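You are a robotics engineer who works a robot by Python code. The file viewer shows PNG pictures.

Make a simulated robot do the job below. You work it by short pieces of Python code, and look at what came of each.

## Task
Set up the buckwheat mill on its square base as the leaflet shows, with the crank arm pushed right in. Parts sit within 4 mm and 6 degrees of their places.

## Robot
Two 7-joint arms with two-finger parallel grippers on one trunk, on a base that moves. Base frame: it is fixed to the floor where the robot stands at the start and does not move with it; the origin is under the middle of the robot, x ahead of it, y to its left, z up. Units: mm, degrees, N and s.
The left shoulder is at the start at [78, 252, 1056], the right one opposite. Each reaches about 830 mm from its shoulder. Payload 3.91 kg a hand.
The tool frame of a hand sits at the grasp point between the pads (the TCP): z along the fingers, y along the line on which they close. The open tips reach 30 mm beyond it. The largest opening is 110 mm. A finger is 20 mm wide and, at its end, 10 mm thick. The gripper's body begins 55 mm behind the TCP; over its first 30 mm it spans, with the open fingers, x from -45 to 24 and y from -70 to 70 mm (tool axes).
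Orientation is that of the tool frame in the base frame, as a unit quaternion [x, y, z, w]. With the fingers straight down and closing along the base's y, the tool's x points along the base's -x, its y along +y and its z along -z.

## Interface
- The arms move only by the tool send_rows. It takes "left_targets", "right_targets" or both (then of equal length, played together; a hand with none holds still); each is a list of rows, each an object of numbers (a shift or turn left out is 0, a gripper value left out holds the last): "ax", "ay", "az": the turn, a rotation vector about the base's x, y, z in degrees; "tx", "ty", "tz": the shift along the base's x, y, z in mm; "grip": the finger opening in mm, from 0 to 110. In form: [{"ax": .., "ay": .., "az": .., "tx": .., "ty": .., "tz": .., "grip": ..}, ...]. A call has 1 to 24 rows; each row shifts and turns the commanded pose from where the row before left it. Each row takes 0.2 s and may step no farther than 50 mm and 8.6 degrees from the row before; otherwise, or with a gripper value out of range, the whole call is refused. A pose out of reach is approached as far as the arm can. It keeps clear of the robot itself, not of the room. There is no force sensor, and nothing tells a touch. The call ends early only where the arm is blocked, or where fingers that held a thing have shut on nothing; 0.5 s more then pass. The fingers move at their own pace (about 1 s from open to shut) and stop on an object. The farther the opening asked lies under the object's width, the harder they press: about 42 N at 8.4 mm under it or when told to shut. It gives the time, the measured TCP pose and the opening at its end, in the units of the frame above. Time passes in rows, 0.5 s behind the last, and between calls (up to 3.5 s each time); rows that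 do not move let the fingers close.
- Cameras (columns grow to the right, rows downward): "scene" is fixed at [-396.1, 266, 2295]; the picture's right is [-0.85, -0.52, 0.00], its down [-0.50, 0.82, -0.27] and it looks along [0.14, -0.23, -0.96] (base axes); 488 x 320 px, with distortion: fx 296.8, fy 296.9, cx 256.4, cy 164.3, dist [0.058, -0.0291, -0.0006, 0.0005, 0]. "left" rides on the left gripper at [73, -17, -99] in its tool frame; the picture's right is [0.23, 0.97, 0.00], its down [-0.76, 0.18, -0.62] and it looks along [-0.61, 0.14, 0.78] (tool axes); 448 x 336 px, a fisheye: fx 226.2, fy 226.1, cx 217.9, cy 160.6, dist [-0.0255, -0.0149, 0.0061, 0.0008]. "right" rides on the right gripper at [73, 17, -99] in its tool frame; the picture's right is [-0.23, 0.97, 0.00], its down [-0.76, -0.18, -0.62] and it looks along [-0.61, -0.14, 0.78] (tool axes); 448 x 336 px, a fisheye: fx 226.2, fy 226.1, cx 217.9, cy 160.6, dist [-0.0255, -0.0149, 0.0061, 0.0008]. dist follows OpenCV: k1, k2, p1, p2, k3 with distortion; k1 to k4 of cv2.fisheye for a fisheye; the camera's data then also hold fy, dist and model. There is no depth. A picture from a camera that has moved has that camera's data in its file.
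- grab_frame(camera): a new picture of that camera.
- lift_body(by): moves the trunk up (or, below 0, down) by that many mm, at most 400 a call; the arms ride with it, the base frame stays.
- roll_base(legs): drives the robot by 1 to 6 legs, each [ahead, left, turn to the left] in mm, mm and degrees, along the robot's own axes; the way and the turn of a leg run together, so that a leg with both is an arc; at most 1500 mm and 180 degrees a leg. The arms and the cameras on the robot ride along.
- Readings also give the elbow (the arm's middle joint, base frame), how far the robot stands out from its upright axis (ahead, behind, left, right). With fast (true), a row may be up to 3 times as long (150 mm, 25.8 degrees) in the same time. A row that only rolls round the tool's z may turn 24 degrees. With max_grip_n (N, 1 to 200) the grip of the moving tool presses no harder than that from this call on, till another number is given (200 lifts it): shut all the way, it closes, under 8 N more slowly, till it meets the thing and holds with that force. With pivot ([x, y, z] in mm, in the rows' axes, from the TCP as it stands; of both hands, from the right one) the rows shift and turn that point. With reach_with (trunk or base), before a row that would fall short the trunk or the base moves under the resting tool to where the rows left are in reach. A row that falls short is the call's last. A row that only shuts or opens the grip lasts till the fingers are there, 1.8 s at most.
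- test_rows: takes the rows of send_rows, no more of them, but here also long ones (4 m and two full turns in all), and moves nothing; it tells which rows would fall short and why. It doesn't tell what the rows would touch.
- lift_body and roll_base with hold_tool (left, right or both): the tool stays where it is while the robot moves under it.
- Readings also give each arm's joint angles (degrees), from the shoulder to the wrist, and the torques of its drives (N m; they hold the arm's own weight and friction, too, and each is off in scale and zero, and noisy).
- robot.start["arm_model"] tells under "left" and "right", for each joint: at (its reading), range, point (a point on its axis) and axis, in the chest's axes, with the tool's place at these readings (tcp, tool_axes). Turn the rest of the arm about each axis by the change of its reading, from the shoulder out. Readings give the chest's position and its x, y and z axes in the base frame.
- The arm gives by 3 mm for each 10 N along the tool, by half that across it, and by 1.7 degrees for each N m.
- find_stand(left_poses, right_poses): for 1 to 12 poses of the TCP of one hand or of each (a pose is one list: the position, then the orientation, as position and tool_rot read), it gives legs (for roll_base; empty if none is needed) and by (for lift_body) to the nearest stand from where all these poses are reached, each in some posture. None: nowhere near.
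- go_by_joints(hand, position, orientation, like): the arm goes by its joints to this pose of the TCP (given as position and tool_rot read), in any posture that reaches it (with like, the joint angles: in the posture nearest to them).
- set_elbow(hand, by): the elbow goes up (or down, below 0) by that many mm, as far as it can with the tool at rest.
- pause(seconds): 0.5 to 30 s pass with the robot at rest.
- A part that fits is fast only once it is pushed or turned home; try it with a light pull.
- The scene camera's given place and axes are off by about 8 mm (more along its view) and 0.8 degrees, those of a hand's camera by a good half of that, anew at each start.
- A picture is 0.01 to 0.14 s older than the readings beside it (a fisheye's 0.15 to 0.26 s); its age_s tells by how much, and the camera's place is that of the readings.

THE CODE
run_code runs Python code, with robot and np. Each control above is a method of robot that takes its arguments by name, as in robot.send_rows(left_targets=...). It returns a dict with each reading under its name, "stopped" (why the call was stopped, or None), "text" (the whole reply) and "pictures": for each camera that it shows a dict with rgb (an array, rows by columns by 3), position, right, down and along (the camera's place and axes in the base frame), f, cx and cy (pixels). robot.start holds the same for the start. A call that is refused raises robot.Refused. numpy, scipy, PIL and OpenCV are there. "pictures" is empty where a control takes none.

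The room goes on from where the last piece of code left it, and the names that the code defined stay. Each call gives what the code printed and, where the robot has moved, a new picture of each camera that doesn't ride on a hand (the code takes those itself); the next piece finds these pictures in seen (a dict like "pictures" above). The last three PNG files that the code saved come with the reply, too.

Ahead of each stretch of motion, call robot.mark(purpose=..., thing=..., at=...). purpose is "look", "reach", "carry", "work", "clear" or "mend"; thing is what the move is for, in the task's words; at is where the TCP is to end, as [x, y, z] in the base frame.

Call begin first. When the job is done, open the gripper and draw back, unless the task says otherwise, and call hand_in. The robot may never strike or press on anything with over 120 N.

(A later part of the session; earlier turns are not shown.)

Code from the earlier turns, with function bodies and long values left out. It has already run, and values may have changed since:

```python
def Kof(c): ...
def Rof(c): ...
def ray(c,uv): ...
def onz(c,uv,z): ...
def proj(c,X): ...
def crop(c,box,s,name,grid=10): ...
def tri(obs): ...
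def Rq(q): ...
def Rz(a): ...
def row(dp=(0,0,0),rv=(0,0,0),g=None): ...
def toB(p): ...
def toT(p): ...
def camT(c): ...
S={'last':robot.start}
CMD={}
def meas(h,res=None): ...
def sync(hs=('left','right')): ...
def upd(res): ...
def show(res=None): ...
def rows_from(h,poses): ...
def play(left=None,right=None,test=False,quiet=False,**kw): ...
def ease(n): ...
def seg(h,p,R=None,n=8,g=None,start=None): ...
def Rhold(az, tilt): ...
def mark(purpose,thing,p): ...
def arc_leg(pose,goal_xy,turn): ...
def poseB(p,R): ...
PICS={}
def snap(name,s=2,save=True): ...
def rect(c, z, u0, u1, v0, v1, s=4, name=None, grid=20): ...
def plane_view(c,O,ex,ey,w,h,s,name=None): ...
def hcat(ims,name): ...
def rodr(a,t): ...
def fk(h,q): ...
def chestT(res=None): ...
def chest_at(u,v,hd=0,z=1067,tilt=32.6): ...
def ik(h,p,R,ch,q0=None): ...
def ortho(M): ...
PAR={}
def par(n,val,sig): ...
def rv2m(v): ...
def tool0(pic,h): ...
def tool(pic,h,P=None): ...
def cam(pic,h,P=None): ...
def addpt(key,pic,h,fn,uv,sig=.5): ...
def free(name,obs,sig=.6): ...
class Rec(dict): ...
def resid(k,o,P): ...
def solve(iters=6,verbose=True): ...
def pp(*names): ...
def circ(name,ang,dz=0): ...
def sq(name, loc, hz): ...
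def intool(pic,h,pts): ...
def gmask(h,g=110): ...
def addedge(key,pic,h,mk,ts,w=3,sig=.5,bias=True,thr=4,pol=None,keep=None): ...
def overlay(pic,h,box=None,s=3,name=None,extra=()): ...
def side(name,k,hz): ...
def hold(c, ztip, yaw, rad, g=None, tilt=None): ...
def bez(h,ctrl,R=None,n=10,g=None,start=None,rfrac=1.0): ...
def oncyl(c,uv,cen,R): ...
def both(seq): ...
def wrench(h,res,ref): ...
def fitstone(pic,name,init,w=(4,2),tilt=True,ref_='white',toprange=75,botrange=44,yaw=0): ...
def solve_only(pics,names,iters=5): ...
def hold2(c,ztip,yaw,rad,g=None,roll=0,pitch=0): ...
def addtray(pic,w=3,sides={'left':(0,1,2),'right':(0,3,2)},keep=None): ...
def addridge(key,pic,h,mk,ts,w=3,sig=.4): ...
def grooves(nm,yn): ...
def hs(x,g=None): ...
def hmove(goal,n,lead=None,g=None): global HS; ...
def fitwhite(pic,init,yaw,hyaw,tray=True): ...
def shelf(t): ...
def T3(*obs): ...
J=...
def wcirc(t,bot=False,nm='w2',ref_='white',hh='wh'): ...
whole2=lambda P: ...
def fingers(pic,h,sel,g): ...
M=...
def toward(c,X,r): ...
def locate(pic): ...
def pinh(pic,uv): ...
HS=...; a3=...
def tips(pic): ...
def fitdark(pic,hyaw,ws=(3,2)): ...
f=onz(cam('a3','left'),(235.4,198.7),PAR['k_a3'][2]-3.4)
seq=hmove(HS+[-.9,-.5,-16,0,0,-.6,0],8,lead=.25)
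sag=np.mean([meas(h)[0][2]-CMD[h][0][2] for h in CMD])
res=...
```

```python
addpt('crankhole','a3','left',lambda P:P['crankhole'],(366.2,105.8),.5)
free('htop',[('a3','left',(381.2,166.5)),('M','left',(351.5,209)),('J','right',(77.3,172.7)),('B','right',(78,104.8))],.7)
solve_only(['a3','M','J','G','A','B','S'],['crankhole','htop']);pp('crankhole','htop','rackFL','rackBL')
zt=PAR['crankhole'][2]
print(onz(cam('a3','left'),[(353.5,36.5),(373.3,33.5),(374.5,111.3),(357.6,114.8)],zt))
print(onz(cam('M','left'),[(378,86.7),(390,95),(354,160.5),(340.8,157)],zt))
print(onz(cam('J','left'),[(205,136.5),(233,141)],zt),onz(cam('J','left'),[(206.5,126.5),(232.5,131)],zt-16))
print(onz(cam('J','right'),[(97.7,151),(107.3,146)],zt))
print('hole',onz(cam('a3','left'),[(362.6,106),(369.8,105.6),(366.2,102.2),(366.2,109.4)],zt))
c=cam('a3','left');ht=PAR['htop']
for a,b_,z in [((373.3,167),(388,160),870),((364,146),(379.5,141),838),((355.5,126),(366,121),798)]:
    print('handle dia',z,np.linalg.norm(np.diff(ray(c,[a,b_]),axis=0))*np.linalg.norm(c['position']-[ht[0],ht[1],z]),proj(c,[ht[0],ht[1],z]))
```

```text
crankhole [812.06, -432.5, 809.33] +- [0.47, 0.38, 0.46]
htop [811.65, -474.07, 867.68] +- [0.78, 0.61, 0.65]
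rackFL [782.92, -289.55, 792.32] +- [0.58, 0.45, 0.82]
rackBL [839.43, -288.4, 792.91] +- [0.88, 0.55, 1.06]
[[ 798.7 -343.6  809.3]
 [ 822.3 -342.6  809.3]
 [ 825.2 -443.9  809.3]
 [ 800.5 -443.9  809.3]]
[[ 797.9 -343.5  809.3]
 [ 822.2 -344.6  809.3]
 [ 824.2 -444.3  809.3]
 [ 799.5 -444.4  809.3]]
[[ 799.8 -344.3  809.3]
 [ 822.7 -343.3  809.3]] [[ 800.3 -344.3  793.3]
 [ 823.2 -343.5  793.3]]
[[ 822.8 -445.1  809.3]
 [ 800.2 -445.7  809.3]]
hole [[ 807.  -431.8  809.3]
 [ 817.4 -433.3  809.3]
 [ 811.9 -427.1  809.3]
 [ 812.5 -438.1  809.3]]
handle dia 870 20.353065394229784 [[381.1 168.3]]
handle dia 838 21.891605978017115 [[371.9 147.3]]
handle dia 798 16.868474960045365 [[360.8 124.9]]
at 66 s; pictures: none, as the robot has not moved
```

```python
HSsave=HS.copy()
seq=hmove(HS+[0,0,6,0,15,0,0],3,g=100)+hmove(HS+[0,0,8,0,4,0,0],1,g=100)
Ls,Rs=both(seq)
Rc=Rhold(-89.2,0);cg=np.array([811.7,-406.5,826.5])
LOBS=(np.array([480,-260,920.]),Rhold(120,25))
Ls=Ls+bez('left',[Ls[-1][0]+[15,35,45],[590,-215,945],LOBS[0]],LOBS[1],16,g=110,start=Ls[-1])
Rs=Rs+bez('right',[Rs[-1][0]+[-8,-15,75],[740,-470,985],cg+[0,0,115],cg+[0,0,32]],Rc,16,start=Rs[-1],rfrac=.85)
Rs=[(p,R,(100 if i<9 else 44)) for i,(p,R,g) in enumerate(Rs)]
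print(np.array([np.r_[a[0],b[0]] for a,b in zip(Ls,Rs)]))
t=play(Ls,Rs,test=True)
if 'every row' in t['text']:
    mark('clear','dark upper millstone',Rs[6][0])
    res=play(Ls[:7],Rs[:7],quiet=True);a5=snap('a5',save=False)
    if not res['stopped']:
        mark('reach','crank arm',cg)
        res=play(Ls[7:],Rs[7:]);a6=snap('a6')
        crop(a5['right'],(140,20,380,220),5,'crop.png')
else: HS=HSsave
```

```text
[[ 667.1 -345.4  896.4  590.1 -451.1  895.9]
 [ 670.7 -340.5  898.9  586.5 -456.   898.3]
 [ 673.3 -336.9  900.7  583.9 -459.6  900.1]
 [ 675.7 -333.7  908.7  581.5 -462.8  908.1]
 [ 676.9 -329.6  913.5  581.7 -464.8  918.5]
 [ 677.1 -323.9  918.9  585.6 -466.8  930.2]
 [ 675.5 -316.6  924.6  594.7 -468.2  941.7]
 [ 671.4 -307.8  929.8  609.7 -468.5  951.8]
 [ 664.4 -297.8  934.3  630.3 -467.2  959.4]
 [ 654.2 -287.2  937.7  655.3 -463.9  963.6]
 [ 640.9 -276.7  939.8  682.8 -458.7  964.2]
 [ 624.7 -266.8  940.6  710.9 -451.7  960.9]
 [ 606.3 -258.5  940.1  737.4 -443.4  953.9]
 [ 586.4 -252.1  938.5  760.6 -434.5  943.7]
 [ 565.6 -248.3  936.   779.6 -426.   930.7]
 [ 545.  -247.   932.9  793.7 -418.5  915.9]
 [ 525.3 -248.2  929.4  803.1 -412.7  900.2]
 [ 507.5 -251.3  925.9  808.6 -408.9  884.7]
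 [ 492.1 -255.5  922.7  811.1 -407.   870.4]
 [ 480.  -260.   920.   811.7 -406.5  858.5]]
every row is in reach
t 70.6 stopped None
left pos [ 479.9 -259.8  919.3] err [-0.1  0.2 -0.7] rerr [ 0.2 -0.1  0.1] open 110.1 q [118.2, 23.2, -78.3, 142.4, 74.2, -86.2, 58.2] tau [14.68, 0.73, 11.04, -0.06, -0.35, 0.67, -0.11]
right pos [ 810.2 -407.1  857.7] err [-1.5 -0.6 -0.8] rerr [ 0.1  0.1 -0.1] open 44.2 q [116.5, 18.3, -80.1, 62.5, 81.4, -94.4, -47.4] tau [21.58, 0.74, 6.73, 2.14, 0.19, 0.11, 0.23]
at 71 s; pictures: scene, l.png, r.png, crop.png
```

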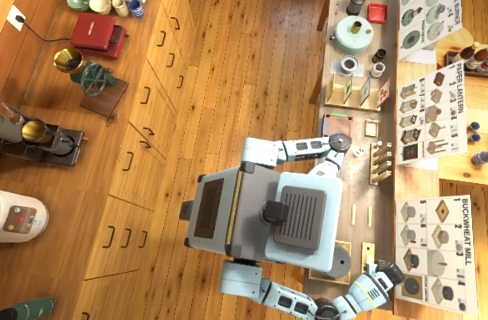

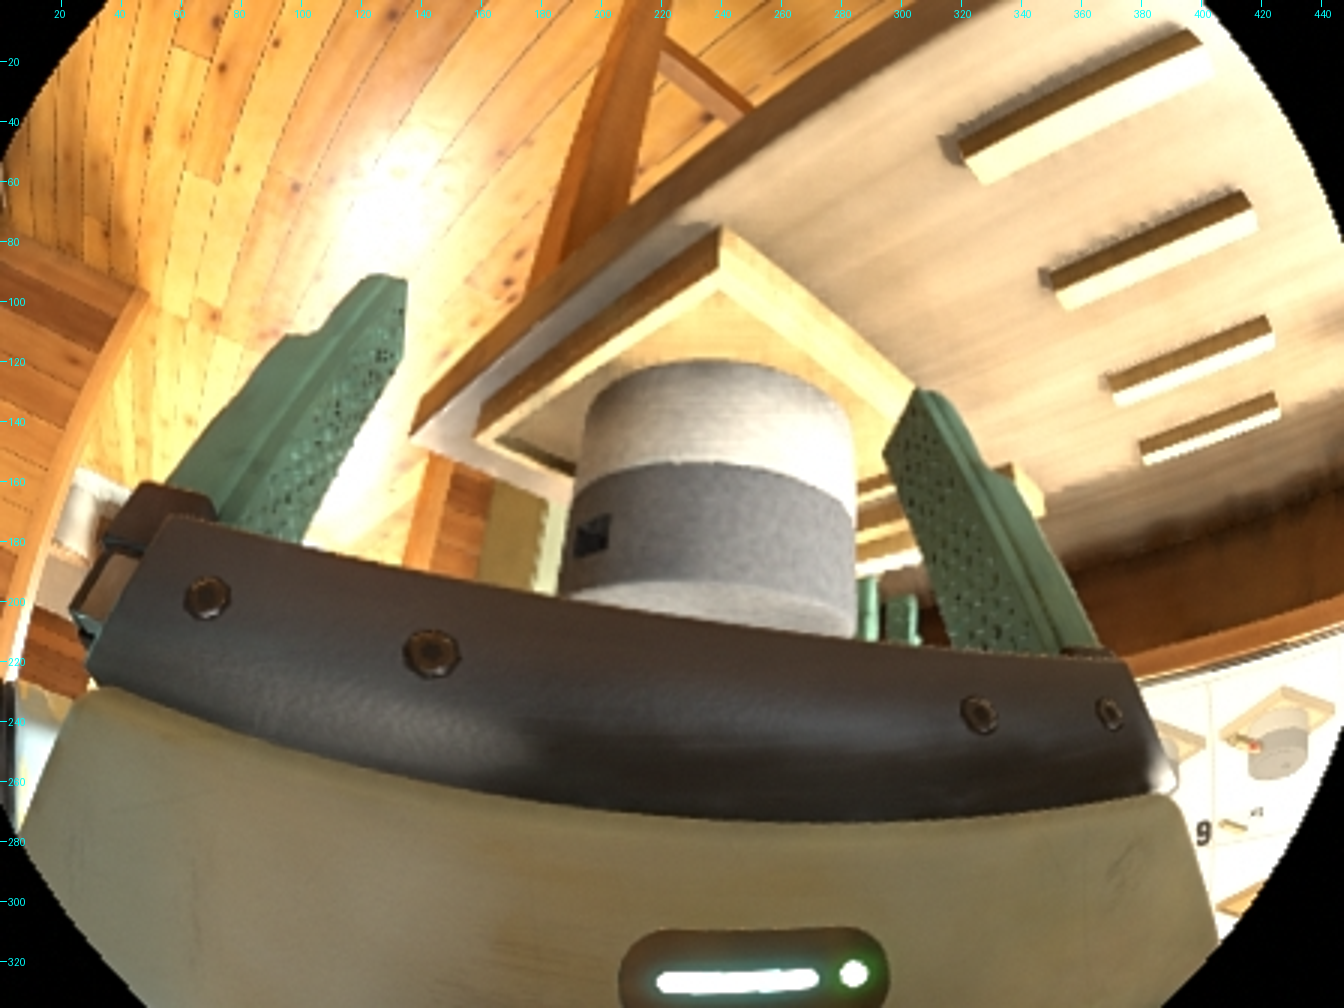

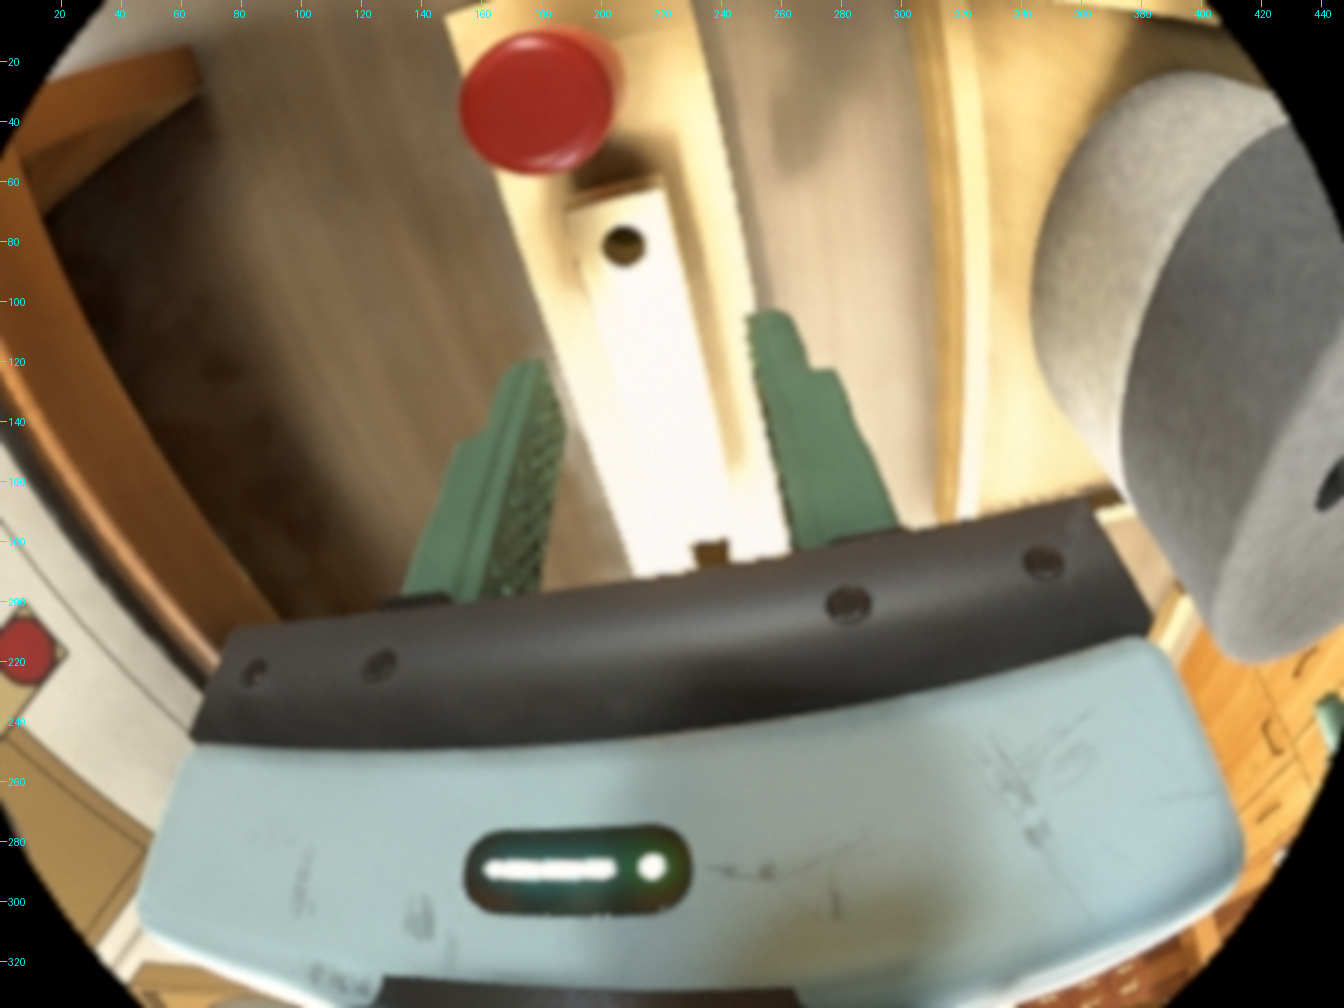

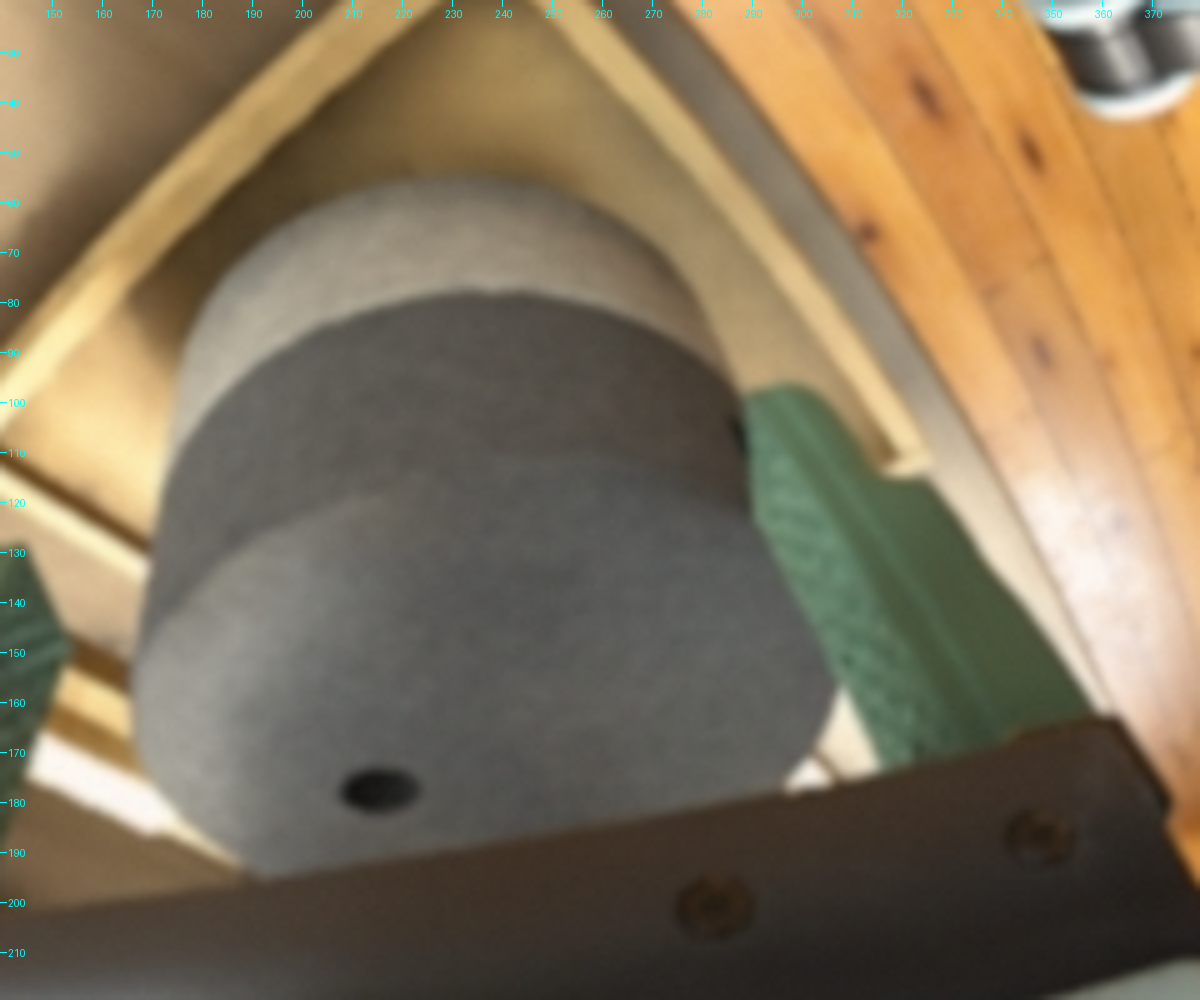

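```python
c=cam('a6','right');print(onz(c,(207.4,81.5),809.3),onz(c,(178.3,33.8),866.5),tool('a6','right')[0])
addpt('crankhole','a6','right',lambda P:P['crankhole'],(207.4,81.5),.4)
for w_ in (3,1.5):
    addedge('wbot','a6','right',lambda t:wcirc(t,True),-25+np.arange(-48,49,6),w=w_,bias='w')
    addedge('wbot','a6','left',lambda t:wcirc(t,True),135+np.arange(-60,61,6),w=w_,bias='w')
    for k in (1,2): addedge('rimbot%d'%k,'a6','left',lambda t:side('tray',k,'rimbot')(t),np.linspace(.08,.92,10),w=w_,bias='rim')
    addedge('wbot','a5','right',lambda t:wcirc(t,True),-120+np.arange(-48,49,6),w=w_,bias='w')
    addedge('wbot','a5','left',lambda t:wcirc(t,True),60+np.arange(-48,49,6),w=w_,bias='w')
    for h in ('left','right'):
        for k in ((0,1) if h=='left' else (2,3)): addedge('rimin%d'%k,'a5',h,lambda t:side('tray',k,'rimin')(t),np.linspace(.08,.92,10),w=w_,bias='rimin')
    solve_only(['a6','a5'],[])
print(tool('a6','right')[0]);pp('d_a6_left','d_a6_right')
Ri=Rhold(-179.2,0);ip=np.array([492,-399,826.5+71.])
Rs=seg('right',cg,Rc,5)
Rs2=bez('right',[cg+[0,0,70],cg+[0,0,150],[640,-470,990],[470,-440,960],ip+[-18,0,5],ip],Ri,24,start=Rs[-1],rfrac=.9)
t=play(right=Rs+Rs2,test=True)
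hcat([crop(a6['left'],(180,160,220,200),22,None,5),crop(a5['left'],(130,40,310,220),5,None)],'l.png')
```

```text
[ 812.2 -433.1  809.3] [ 812.3 -475.7  866.5] [ 811.2 -407.3  857.3]
[ 811.3 -406.6  856.9]
d_a6_left [0.32, 0.78, -0.19, 0.07, -0.03, 0.0] +- [0.43, 0.43, 0.47, 0.09, 0.09, 0.08]
d_a6_right [0.05, 0.68, -0.35, 0.01, -0.02, -0.05] +- [0.24, 0.26, 0.43, 0.1, 0.09, 0.08]
every row is in reach
at 71 s; pictures: scene, l.png
```

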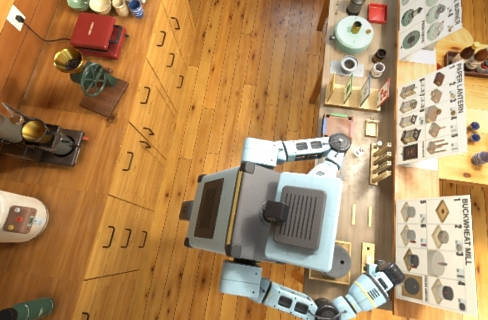

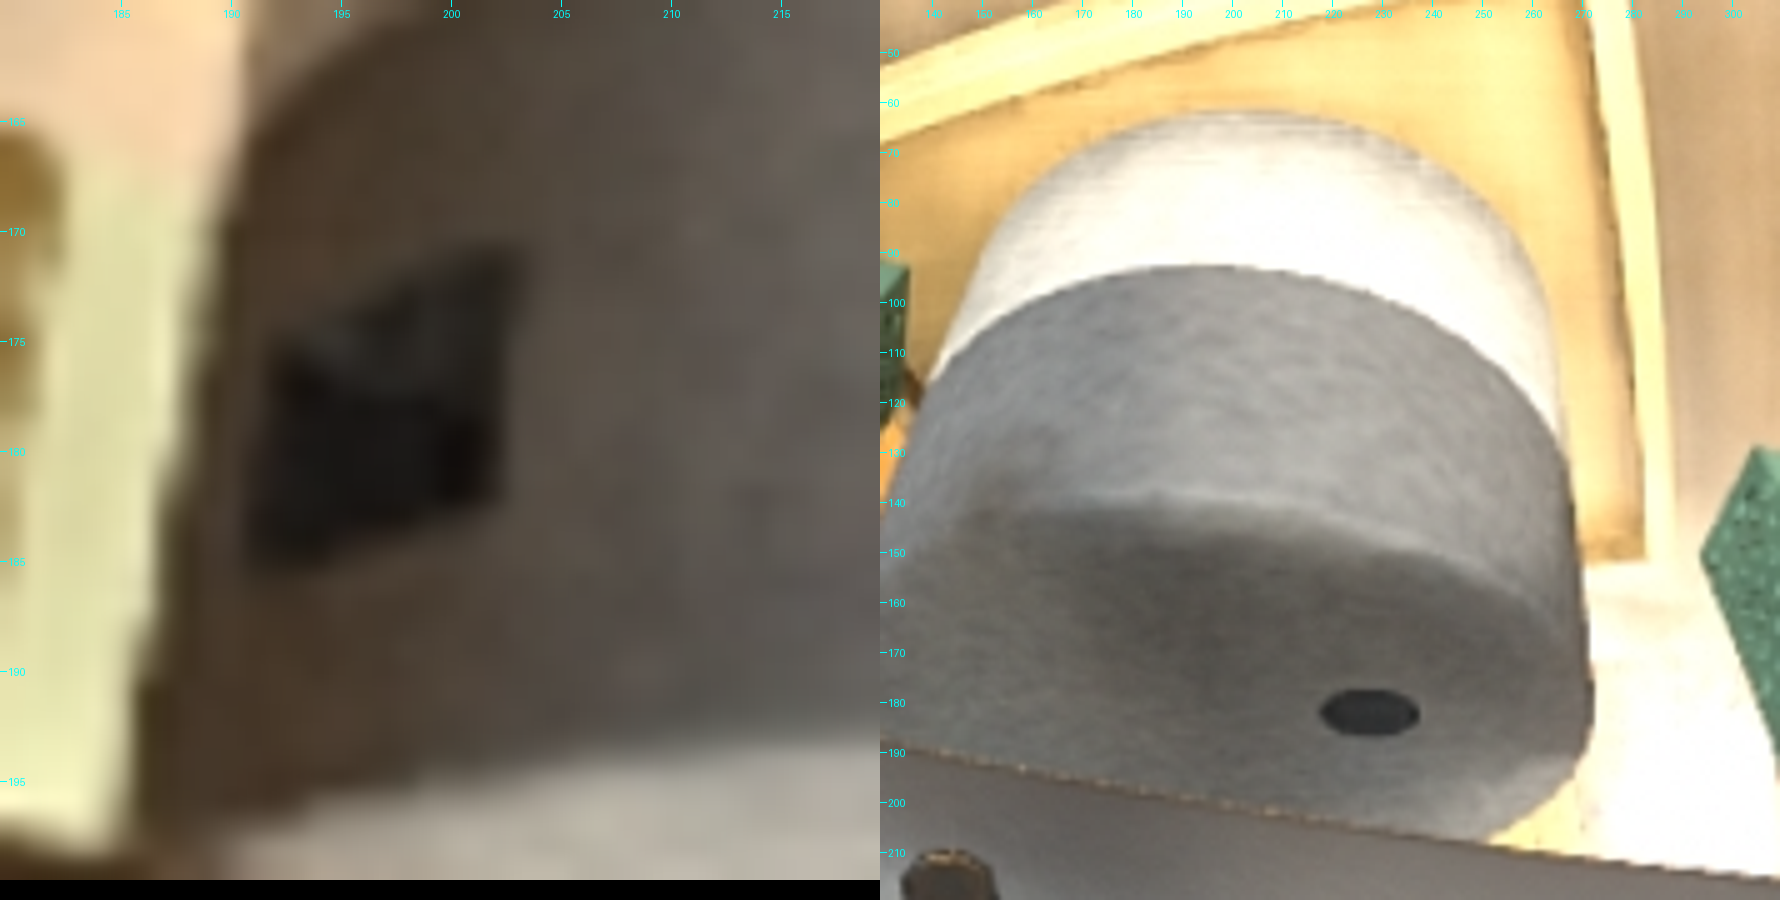

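```python
CEN=PAR['w2'][:2]+[.1,.3]
X=oncyl(cam('a6','left'),[(203.3,170.2),(202.4,182.2),(190.6,186.3),(191.9,174.8)],CEN,70);print(X,X.mean(0),np.degrees(np.arctan2(CEN[1]-X[:,1],CEN[0]-X[:,0])))
f,e=T3(('a5','left',(227.4,182)),('a5','right',(215.3,177.4)));print(f,e,np.degrees(np.arctan2(f[1]-CEN[1],f[0]-CEN[0])))
cg=np.array([812.1,-406.5,827.5])
ip=np.array([491,-398.5,826.5+71.])
Rs=seg('right',cg,Rc,5,g=38)+[(cg,Rc,0),(cg,Rc,0)]
Rs2=bez('right',[cg+[0,0,70],cg+[0,0,160],[640,-470,1000],[460,-440,985],ip+[-15,0,15],ip],Ri,24,start=Rs[-1],rfrac=.9)
box=np.array([[x,y,33] for x in np.linspace(-63,38,8) for y in (-12,12)]+[[x,y,32] for x in (-10,10) for y in (-23,23)])
def clear(path,pts):
    o=[]
    for p,R,g in path:
        Xw=p+R.apply(pts)
        d1=np.maximum(np.linalg.norm(Xw[:,:2]-CEN,axis=1)-70,Xw[:,2]-897).min();d2=np.maximum(np.linalg.norm(Xw[:,:2]-PAR['htop'][:2],axis=1)-11,Xw[:,2]-868).min()
        o.append(np.r_[p,d1,d2])
    return np.array(o)
cl_=clear(Rs2,box);print(cl_)
if cl_[:-3,3].min()>10 and cl_[:,4].min()>10:
    res=play(right=Rs);a7=snap('a7')
```

```text
[[ 562.2 -386.8  865.7]
 [ 562.4 -385.6  881.7]
 [ 562.8 -410.5  881.9]
 [ 563.2 -412.1  865.4]] [ 562.7 -398.8  873.7] [-8.3 -9.3 11.2 12.5]
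[ 660.5 -398.2  893.7] [0.3, 0.3] -2.4896689476893874
[[ 812.1 -406.5  837.5   87.8   20.4]
 [ 811.7 -406.7  849.7   87.5   19. ]
 [ 810.3 -407.1  863.8   85.6   17.3]
 [ 807.1 -408.1  879.4   82.    15.4]
 [ 801.1 -409.8  895.8   75.7   15. ]
 [ 791.2 -412.4  912.2   65.8   19.9]
 [ 776.8 -415.8  927.8   51.6   32.6]
 [ 757.3 -419.8  941.8   32.9   41.8]
 [ 732.9 -424.1  953.6   23.6   59.7]
 [ 704.3 -428.1  962.7   32.7   81. ]
 [ 672.5 -431.3  968.7   38.7  106.8]
 [ 639.3 -433.3  971.4   41.4  126.7]
 [ 606.2 -433.7  971.    41.   150.8]
 [ 575.2 -432.5  967.7   37.7  176. ]
 [ 547.8 -429.6  961.8   31.8  199.7]
 [ 525.1 -425.4  954.    24.   220.1]
 [ 507.7 -420.4  945.    15.   236.2]
 [ 495.8 -415.1  935.4    5.4  247.6]
 [ 488.7 -410.   925.9   10.7  254.7]
 [ 485.6 -405.6  917.2   13.8  258.2]
 [ 485.4 -402.2  909.9   13.6  259. ]
 [ 486.8 -400.   904.1   12.4  258.1]
 [ 488.9 -398.8  900.    10.5  256.4]
 [ 491.  -398.5  897.5    8.4  254.4]]
at 71 s; pictures: none, as the robot has not moved
```

```python
Rs2=bez('right',[cg+[0,0,70],cg+[0,0,160],[630,-480,1005],[440,-470,990],ip+[-22,-5,20],ip],Ri,24,start=Rs[-1],rfrac=.85)
cl_=clear(Rs2,box);print(cl_[12:])
t=play(right=Rs+Rs2,test=True)
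if cl_[:-3,3].min()>10 and cl_[:,4].min()>10 and 'every row' in t['text']:
    res=play(right=Rs);a7=snap('a7',save=False)
    if 19<res['right_opening']<26:
        mark('carry','crank arm',ip)
        res=play(right=Rs2[:18]);a8=snap('a8')
```

```text
[[ 596.7 -445.8  974.6   44.6  152.8]
 [ 564.9 -445.5  971.6   41.6  179.8]
 [ 537.2 -443.   965.9   35.9  204.8]
 [ 514.7 -438.4  958.1   28.1  225.8]
 [ 498.  -432.3  948.9   18.9  242. ]
 [ 487.2 -425.4  939.    13.6  253.2]
 [ 481.6 -418.2  929.1   17.6  259.6]
 [ 480.1 -411.7  919.9   18.6  262.2]
 [ 481.5 -406.2  911.9   17.2  261.9]
 [ 484.5 -402.2  905.5   14.5  259.9]
 [ 487.9 -399.7  900.7   11.4  257.1]
 [ 491.  -398.5  897.5    8.4  254.4]]
every row is in reach
t 72.5 stopped None
left pos [ 480.3 -259.7  919.4] err [ 0.3  0.3 -0.6] rerr [ 0.1 -0.  -0. ] open 110.1 q [118.2, 23.3, -78.3, 142.3, 74.3, -86.1, 58.0] tau [15.02, 0.37, 10.63, 0.04, -0.45, 0.6, -0.09]
right pos [ 812.9 -406.4  827.7] err [0.8 0.1 0.2] rerr [ 0.1  0.1 -0.2] open 22.7 q [113.8, 18.0, -80.6, 62.0, 79.7, -91.9, -47.7] tau [21.46, 0.68, 6.64, 2.03, 0.23, 0.05, 0.2]
t 76.5 stopped None
left pos [ 480.2 -259.5  919.2] err [ 0.2  0.5 -0.8] rerr [ 0.1 -0.  -0. ] open 110.1 q [118.4, 23.2, -78.1, 142.3, 74.6, -86.2, 58.0] tau [14.93, 0.32, 10.69, 0.1, -0.49, 0.63, -0.09]
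right pos [ 486.7 -426.   938.6] err [-0.5 -0.6 -0.4] rerr [-0.3  0.1  0.3] open 22.7 q [130.5, 44.3, -80.9, 141.2, 105.1, -94.8, 91.2] tau [11.72, 0.44, 6.31, -1.57, 0.32, 0.15, 0.14]
at 77 s; pictures: scene, l.png, r.png
```

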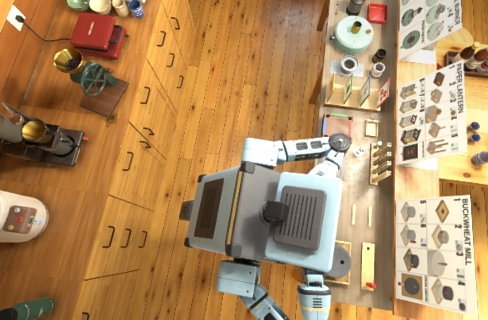

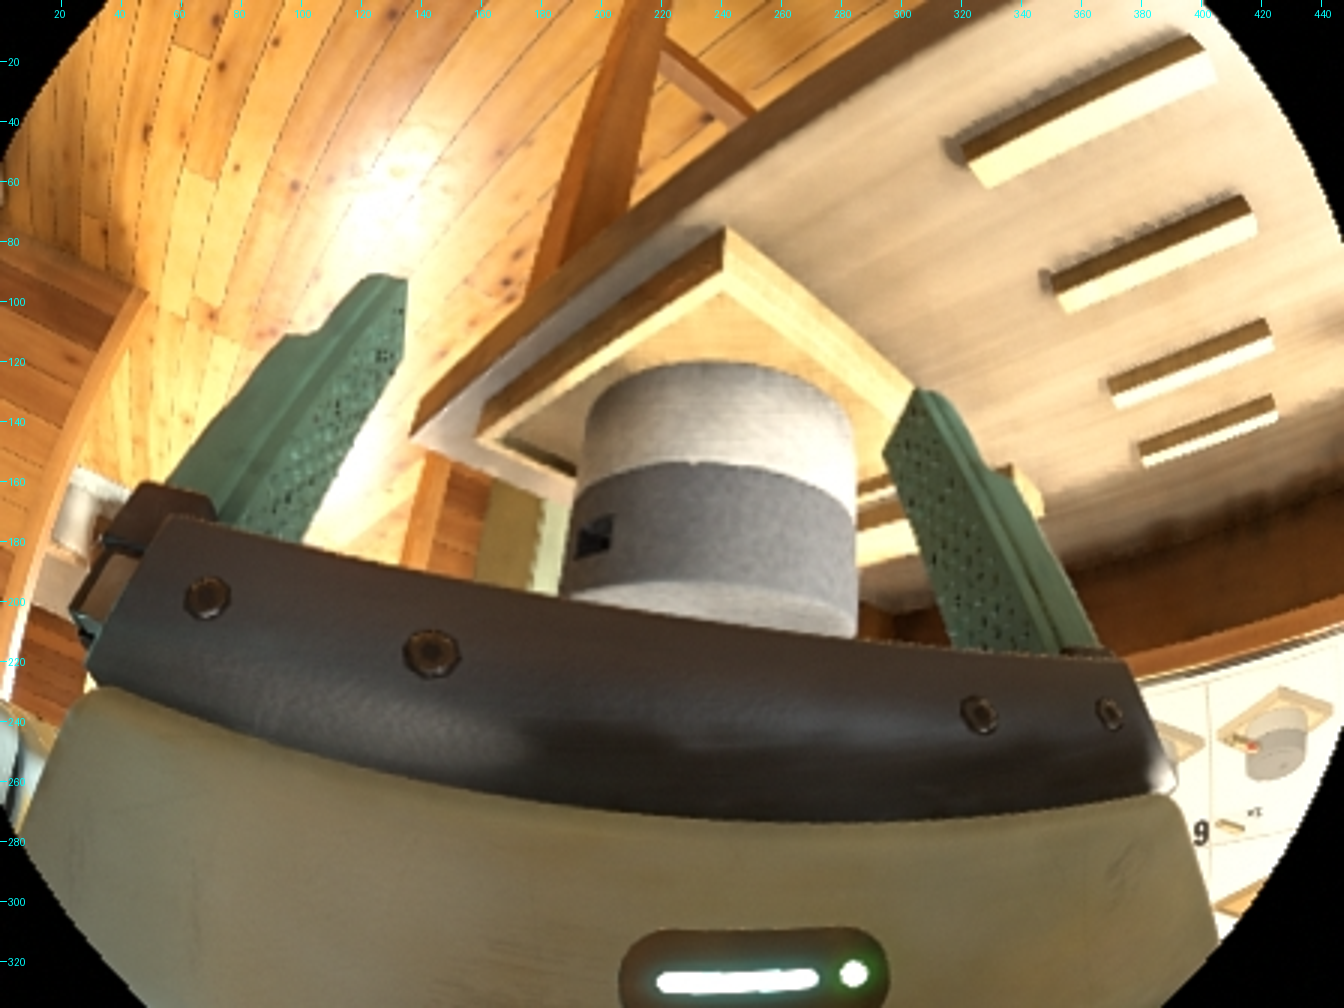

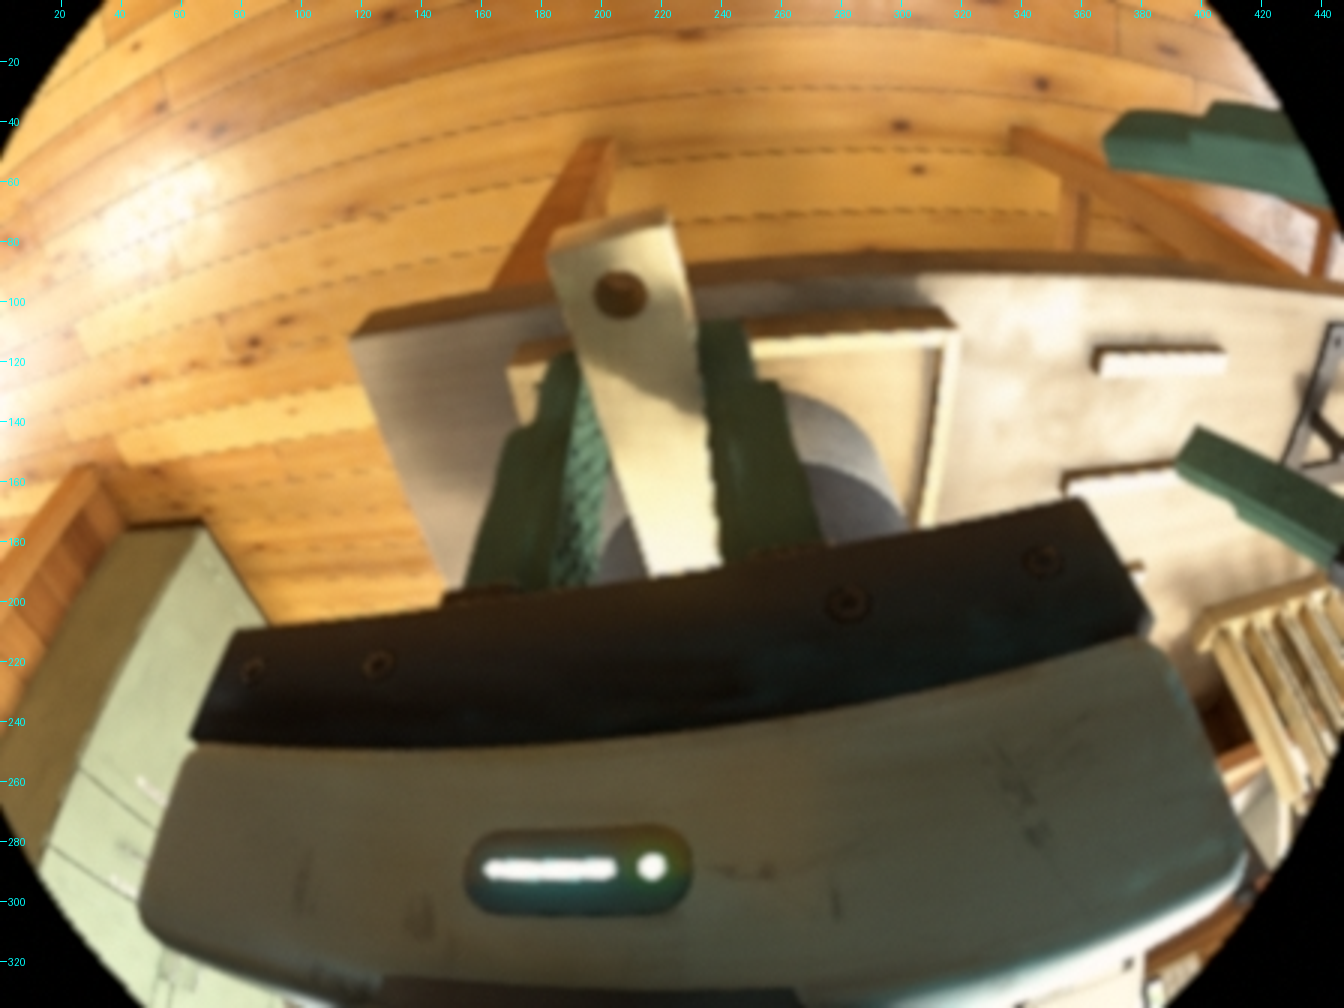

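```python
Rs3=[(p+np.array([1,0,1.8])*(i+1)/6,R,g) for i,(p,R,g) in enumerate(Rs2[18:])]
res=play(right=Rs3);a9=snap('a9')
def locate2(pic):
    for w_ in (3,1.5):
        addedge('wbot',pic,'right',lambda t:wcirc(t,True),np.r_[np.arange(115,150,4),np.arange(205,240,4)],w=w_,bias='w',keep=lambda x,y:not(180<x<245))
        addedge('wbot',pic,'left',lambda t:wcirc(t,True),135+np.arange(-60,61,6),w=w_,bias='w')
        for k in (1,2): addedge('rimbot%d'%k,pic,'left',lambda t:side('tray',k,'rimbot')(t),np.linspace(.08,.92,10),w=w_,bias='rim')
        for k,ts in ((1,np.linspace(.5,.95,7)),(3,np.linspace(.05,.4,7))):
            addedge('rimin%d'%k,pic,'right',lambda t:side('tray',k,'rimin')(t),ts,w=min(w_,2),bias='rimin')
        addedge('rim2',pic,'right',lambda t:side('tray',2,'rim')(t),np.linspace(.03,.97,20),w=w_,bias='rim',keep=lambda x,y:not(175<x<250))
        solve_only([pic],[])
    pp('d_%s_left'%pic,'d_%s_right'%pic);p,Rm=tool(pic,'right');print('right tool',p,'x axis',Rm[:,0].round(4).tolist(),'y',Rm[:,1].round(4).tolist())
locate2('a9')
overlay('a9','right',(100,50,380,230),5,'r.png');overlay('a9','left',(100,60,320,220),6,'l.png');crop(a9['left'],(150,160,215,205),22,'crop.png',5);
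```

```text
t 78.1 stopped None
left pos [ 480.2 -259.7  919.2] err [ 0.2  0.3 -0.8] rerr [ 0.1 -0.  -0.1] open 110.1 q [118.4, 23.2, -78.1, 142.3, 74.6, -86.2, 58.0] tau [14.87, 0.83, 10.62, 0.13, -0.47, 0.61, -0.1]
right pos [ 491.1 -398.4  900.4] err [-0.9  0.1  1.1] rerr [-0.2 -0.3 -0.1] open 22.7 q [126.3, 38.7, -86.0, 140.0, 96.4, -92.1, 100.5] tau [12.45, 0.33, 6.16, 0.08, 0.18, 0.16, 0.21]
no edge rimin3 a9 right
no edge rimin3 a9 right
d_a9_left [-0.14, 0.86, -0.5, 0.06, 0.03, 0.06] +- [0.43, 0.43, 0.47, 0.09, 0.09, 0.08]
d_a9_right [-0.13, -0.05, -0.14, -0.02, 0.01, 0.03] +- [0.42, 0.37, 0.52, 0.09, 0.1, 0.09]
right tool [ 490.9 -398.7  899.1] x axis [-0.9999, -0.014, -0.0042] y [-0.014, 0.9999, -0.0039]
at 78 s; pictures: scene, r.png, l.png, crop.png
```

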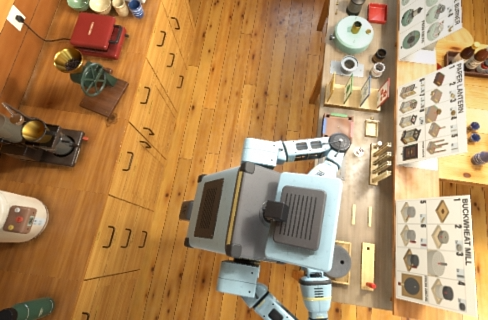

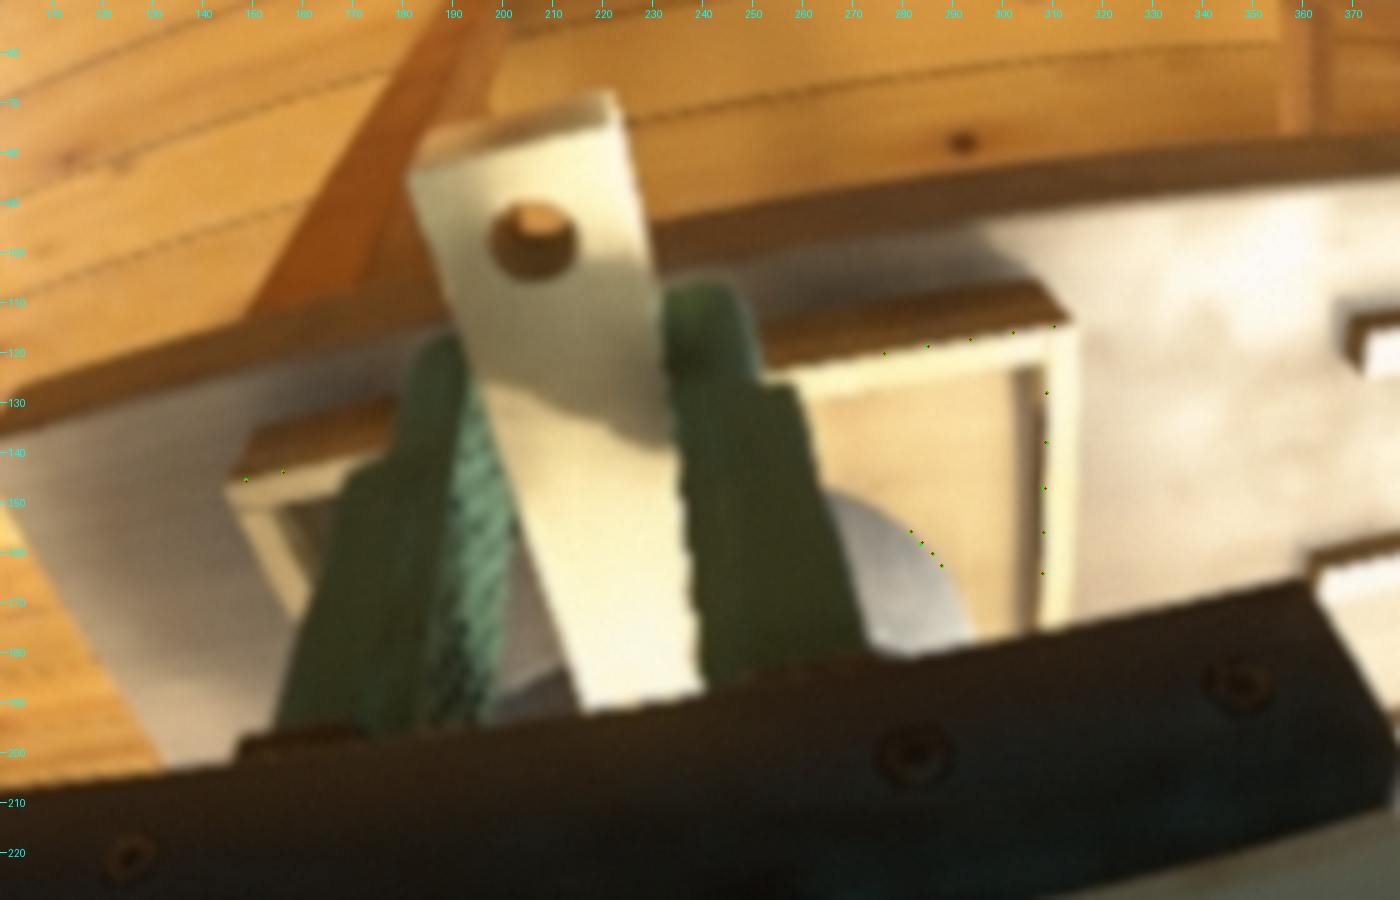

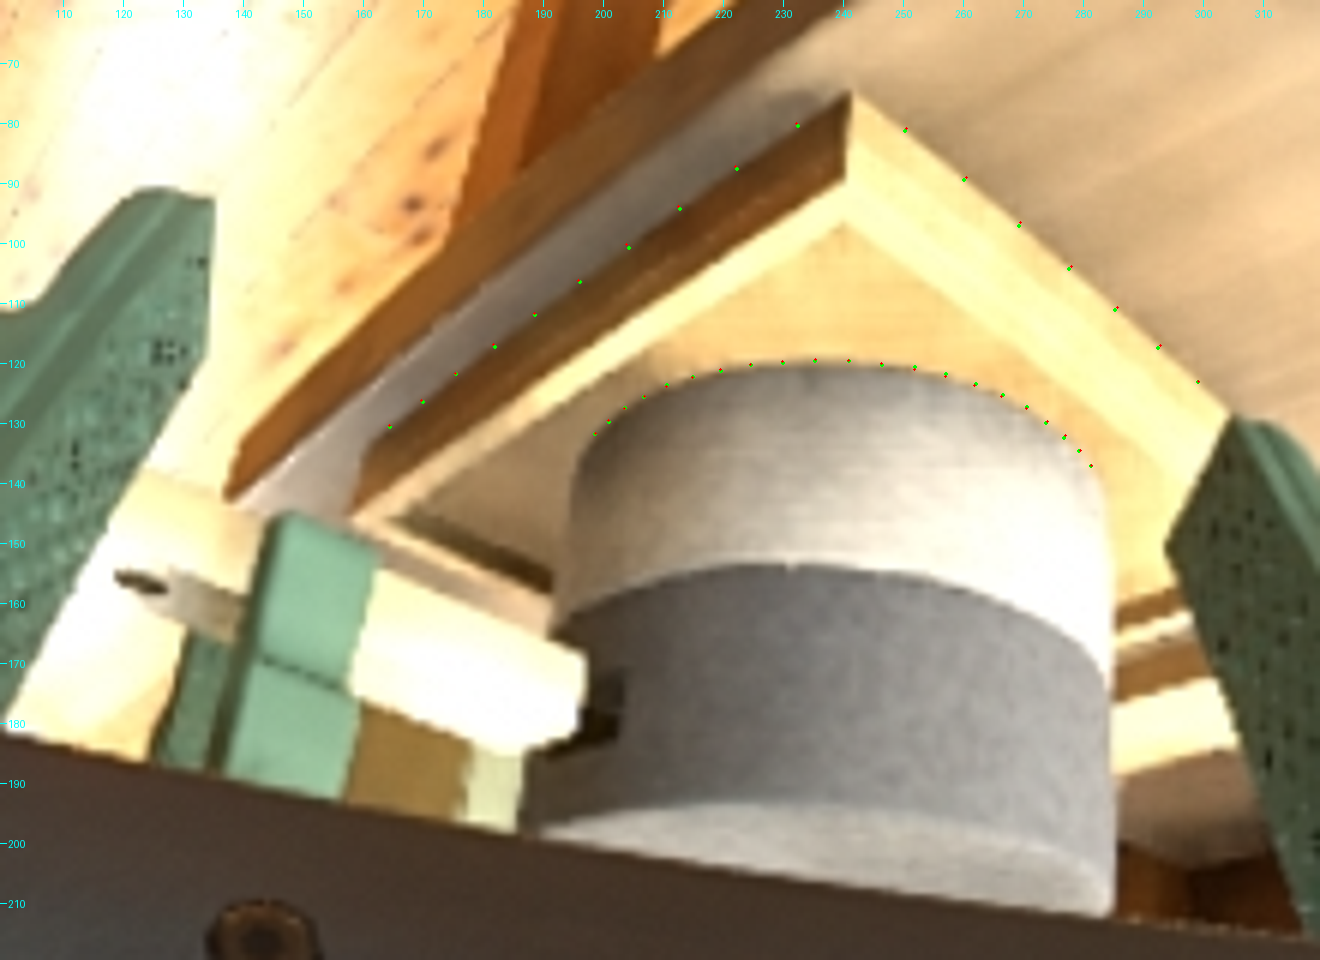

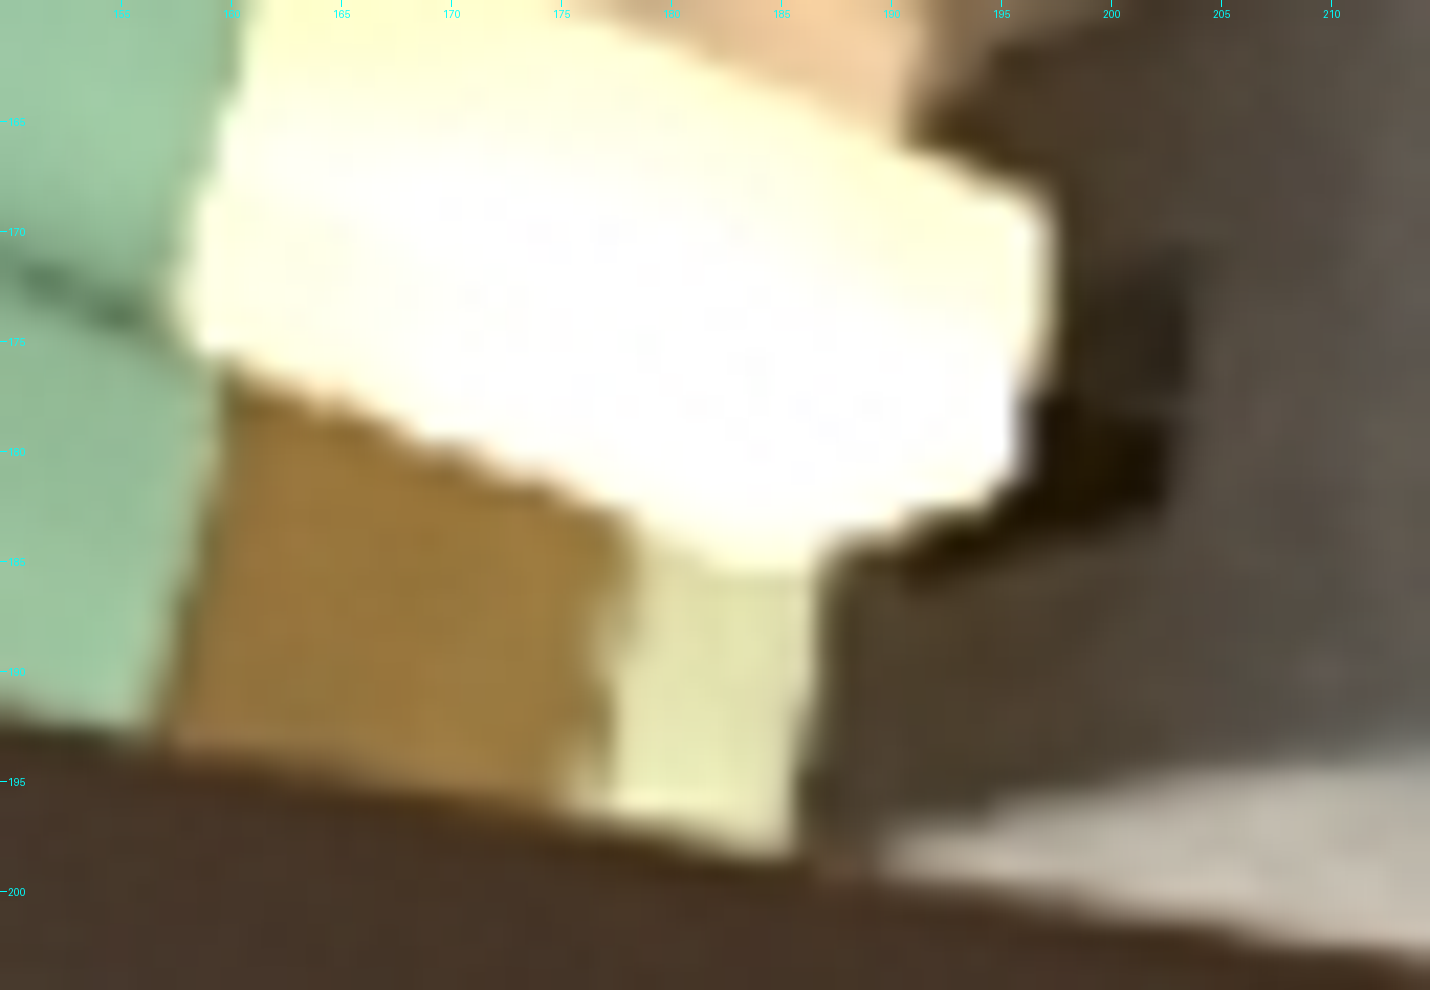

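```python
ref=S['last'];ax=np.array([np.cos(np.radians(.8)),np.sin(np.radians(.8)),0])
q0=CMD['right'][0]+[0,0,-.9]
mark('work','crank arm',q0+ax*48)
res=play(right=bez('right',[q0+ax*2,q0+ax*16],None,6));print(wrench('right',res,ref))
b1=snap('b1',save=False);crop(b1['left'],(140,145,215,205),16,'crop.png',5);
```

```text
t 79.7 stopped None
left pos [ 480.  -259.6  919.1] err [-0.   0.4 -0.9] rerr [ 0.1 -0.  -0.1] open 110.1 q [117.9, 23.4, -78.6, 142.3, 74.0, -86.0, 57.9] tau [15.07, 0.74, 10.78, 0.21, -0.38, 0.56, -0.1]
right pos [ 507.6 -397.4  898.7] err [-0.4  0.9  0.3] rerr [-0.1 -0.7 -0.1] open 22.7 q [126.3, 38.9, -87.3, 137.2, 95.2, -91.5, 97.6] tau [12.58, -0.19, 5.41, 0.36, 0.3, 0.1, 0.19]
[-0.8  1.3 -1.2 -0.3 -0.1  0. ]
at 80 s; pictures: scene, crop.png
```

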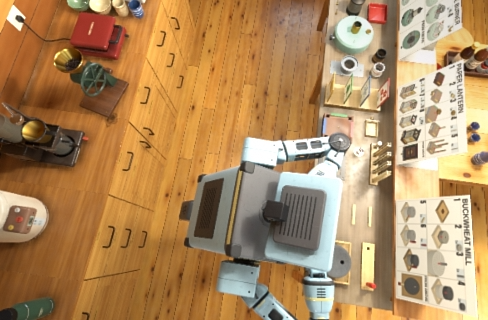

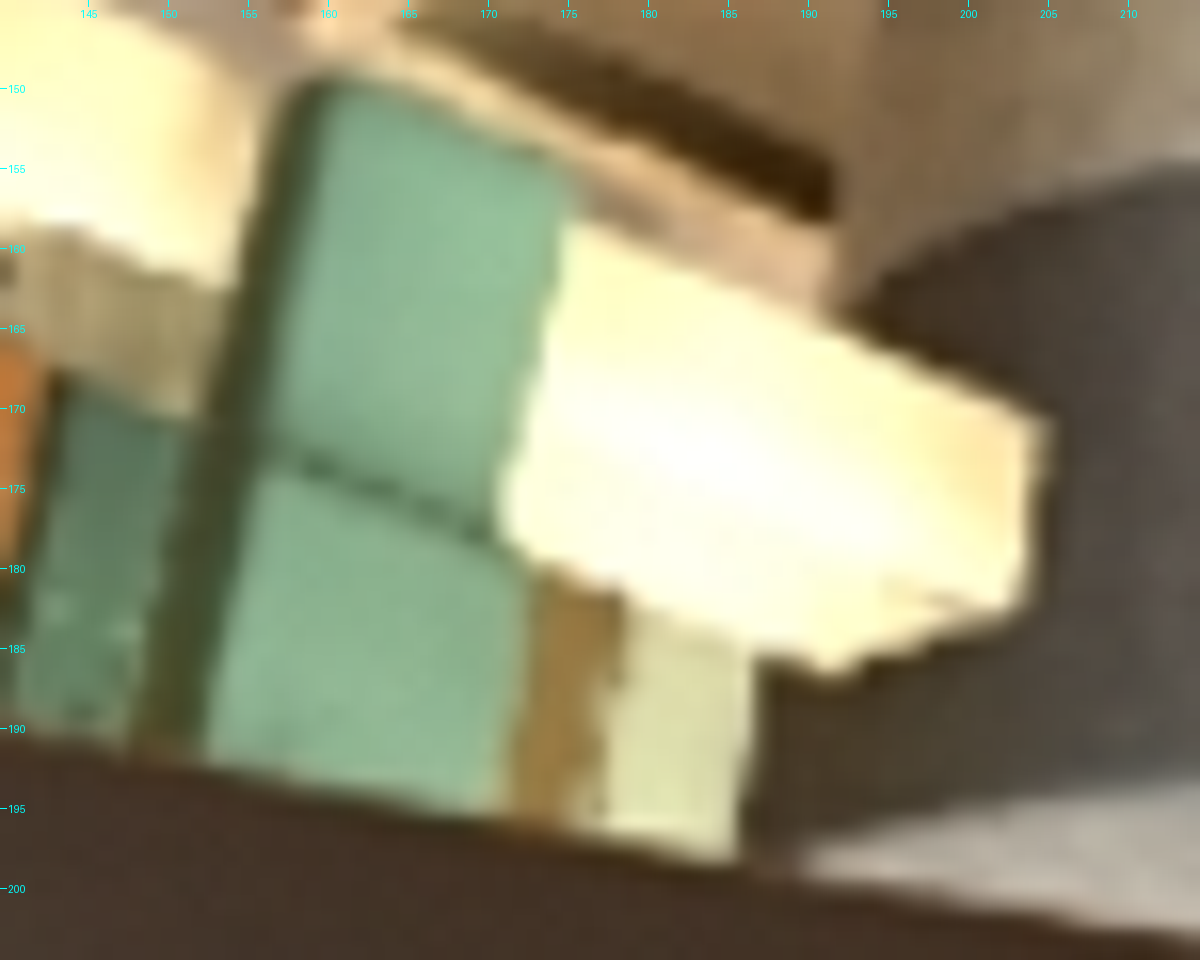

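```python
q0=q0+[0,.5,.3]
res=play(right=seg('right',q0+ax*50,None,8));print(wrench('right',res,ref))
b2=snap('b2',save=False);locate2('b2');crop(b2['left'],(120,120,260,220),9,'crop.png');overlay('b2','right',(100,50,380,230),5,'r.png');
```

```text
t 81.5 stopped None
left pos [ 479.9 -259.7  919.3] err [-0.1  0.3 -0.7] rerr [ 0.1 -0.  -0.1] open 110.1 q [117.9, 23.3, -78.5, 142.3, 74.0, -86.0, 57.9] tau [15.14, 0.44, 10.62, 0.12, -0.44, 0.61, -0.1]
right pos [ 540.  -396.9  898.5] err [-2.   0.4 -0.2] rerr [-0.2 -0.3 -0.1] open 22.7 q [125.7, 38.7, -87.2, 130.7, 94.8, -92.2, 91.4] tau [13.02, -0.22, 5.98, -0.85, -0.28, 0.19, 0.17]
[ 3.3  2.8 -0.6 -0.5  0.2  0. ]
d_b2_left [-0.1, 0.81, -0.51, 0.06, 0.02, 0.04] +- [0.43, 0.43, 0.47, 0.09, 0.09, 0.08]
d_b2_right [-0.83, -0.38, -0.04, -0.04, 0.04, 0.01] +- [0.33, 0.26, 0.48, 0.09, 0.1, 0.08]
right tool [ 539.3 -397.7  898.7] x axis [-0.9999, -0.0133, -0.0048] y [-0.0133, 0.9999, -0.0036]
at 81 s; pictures: scene, crop.png, r.png
```

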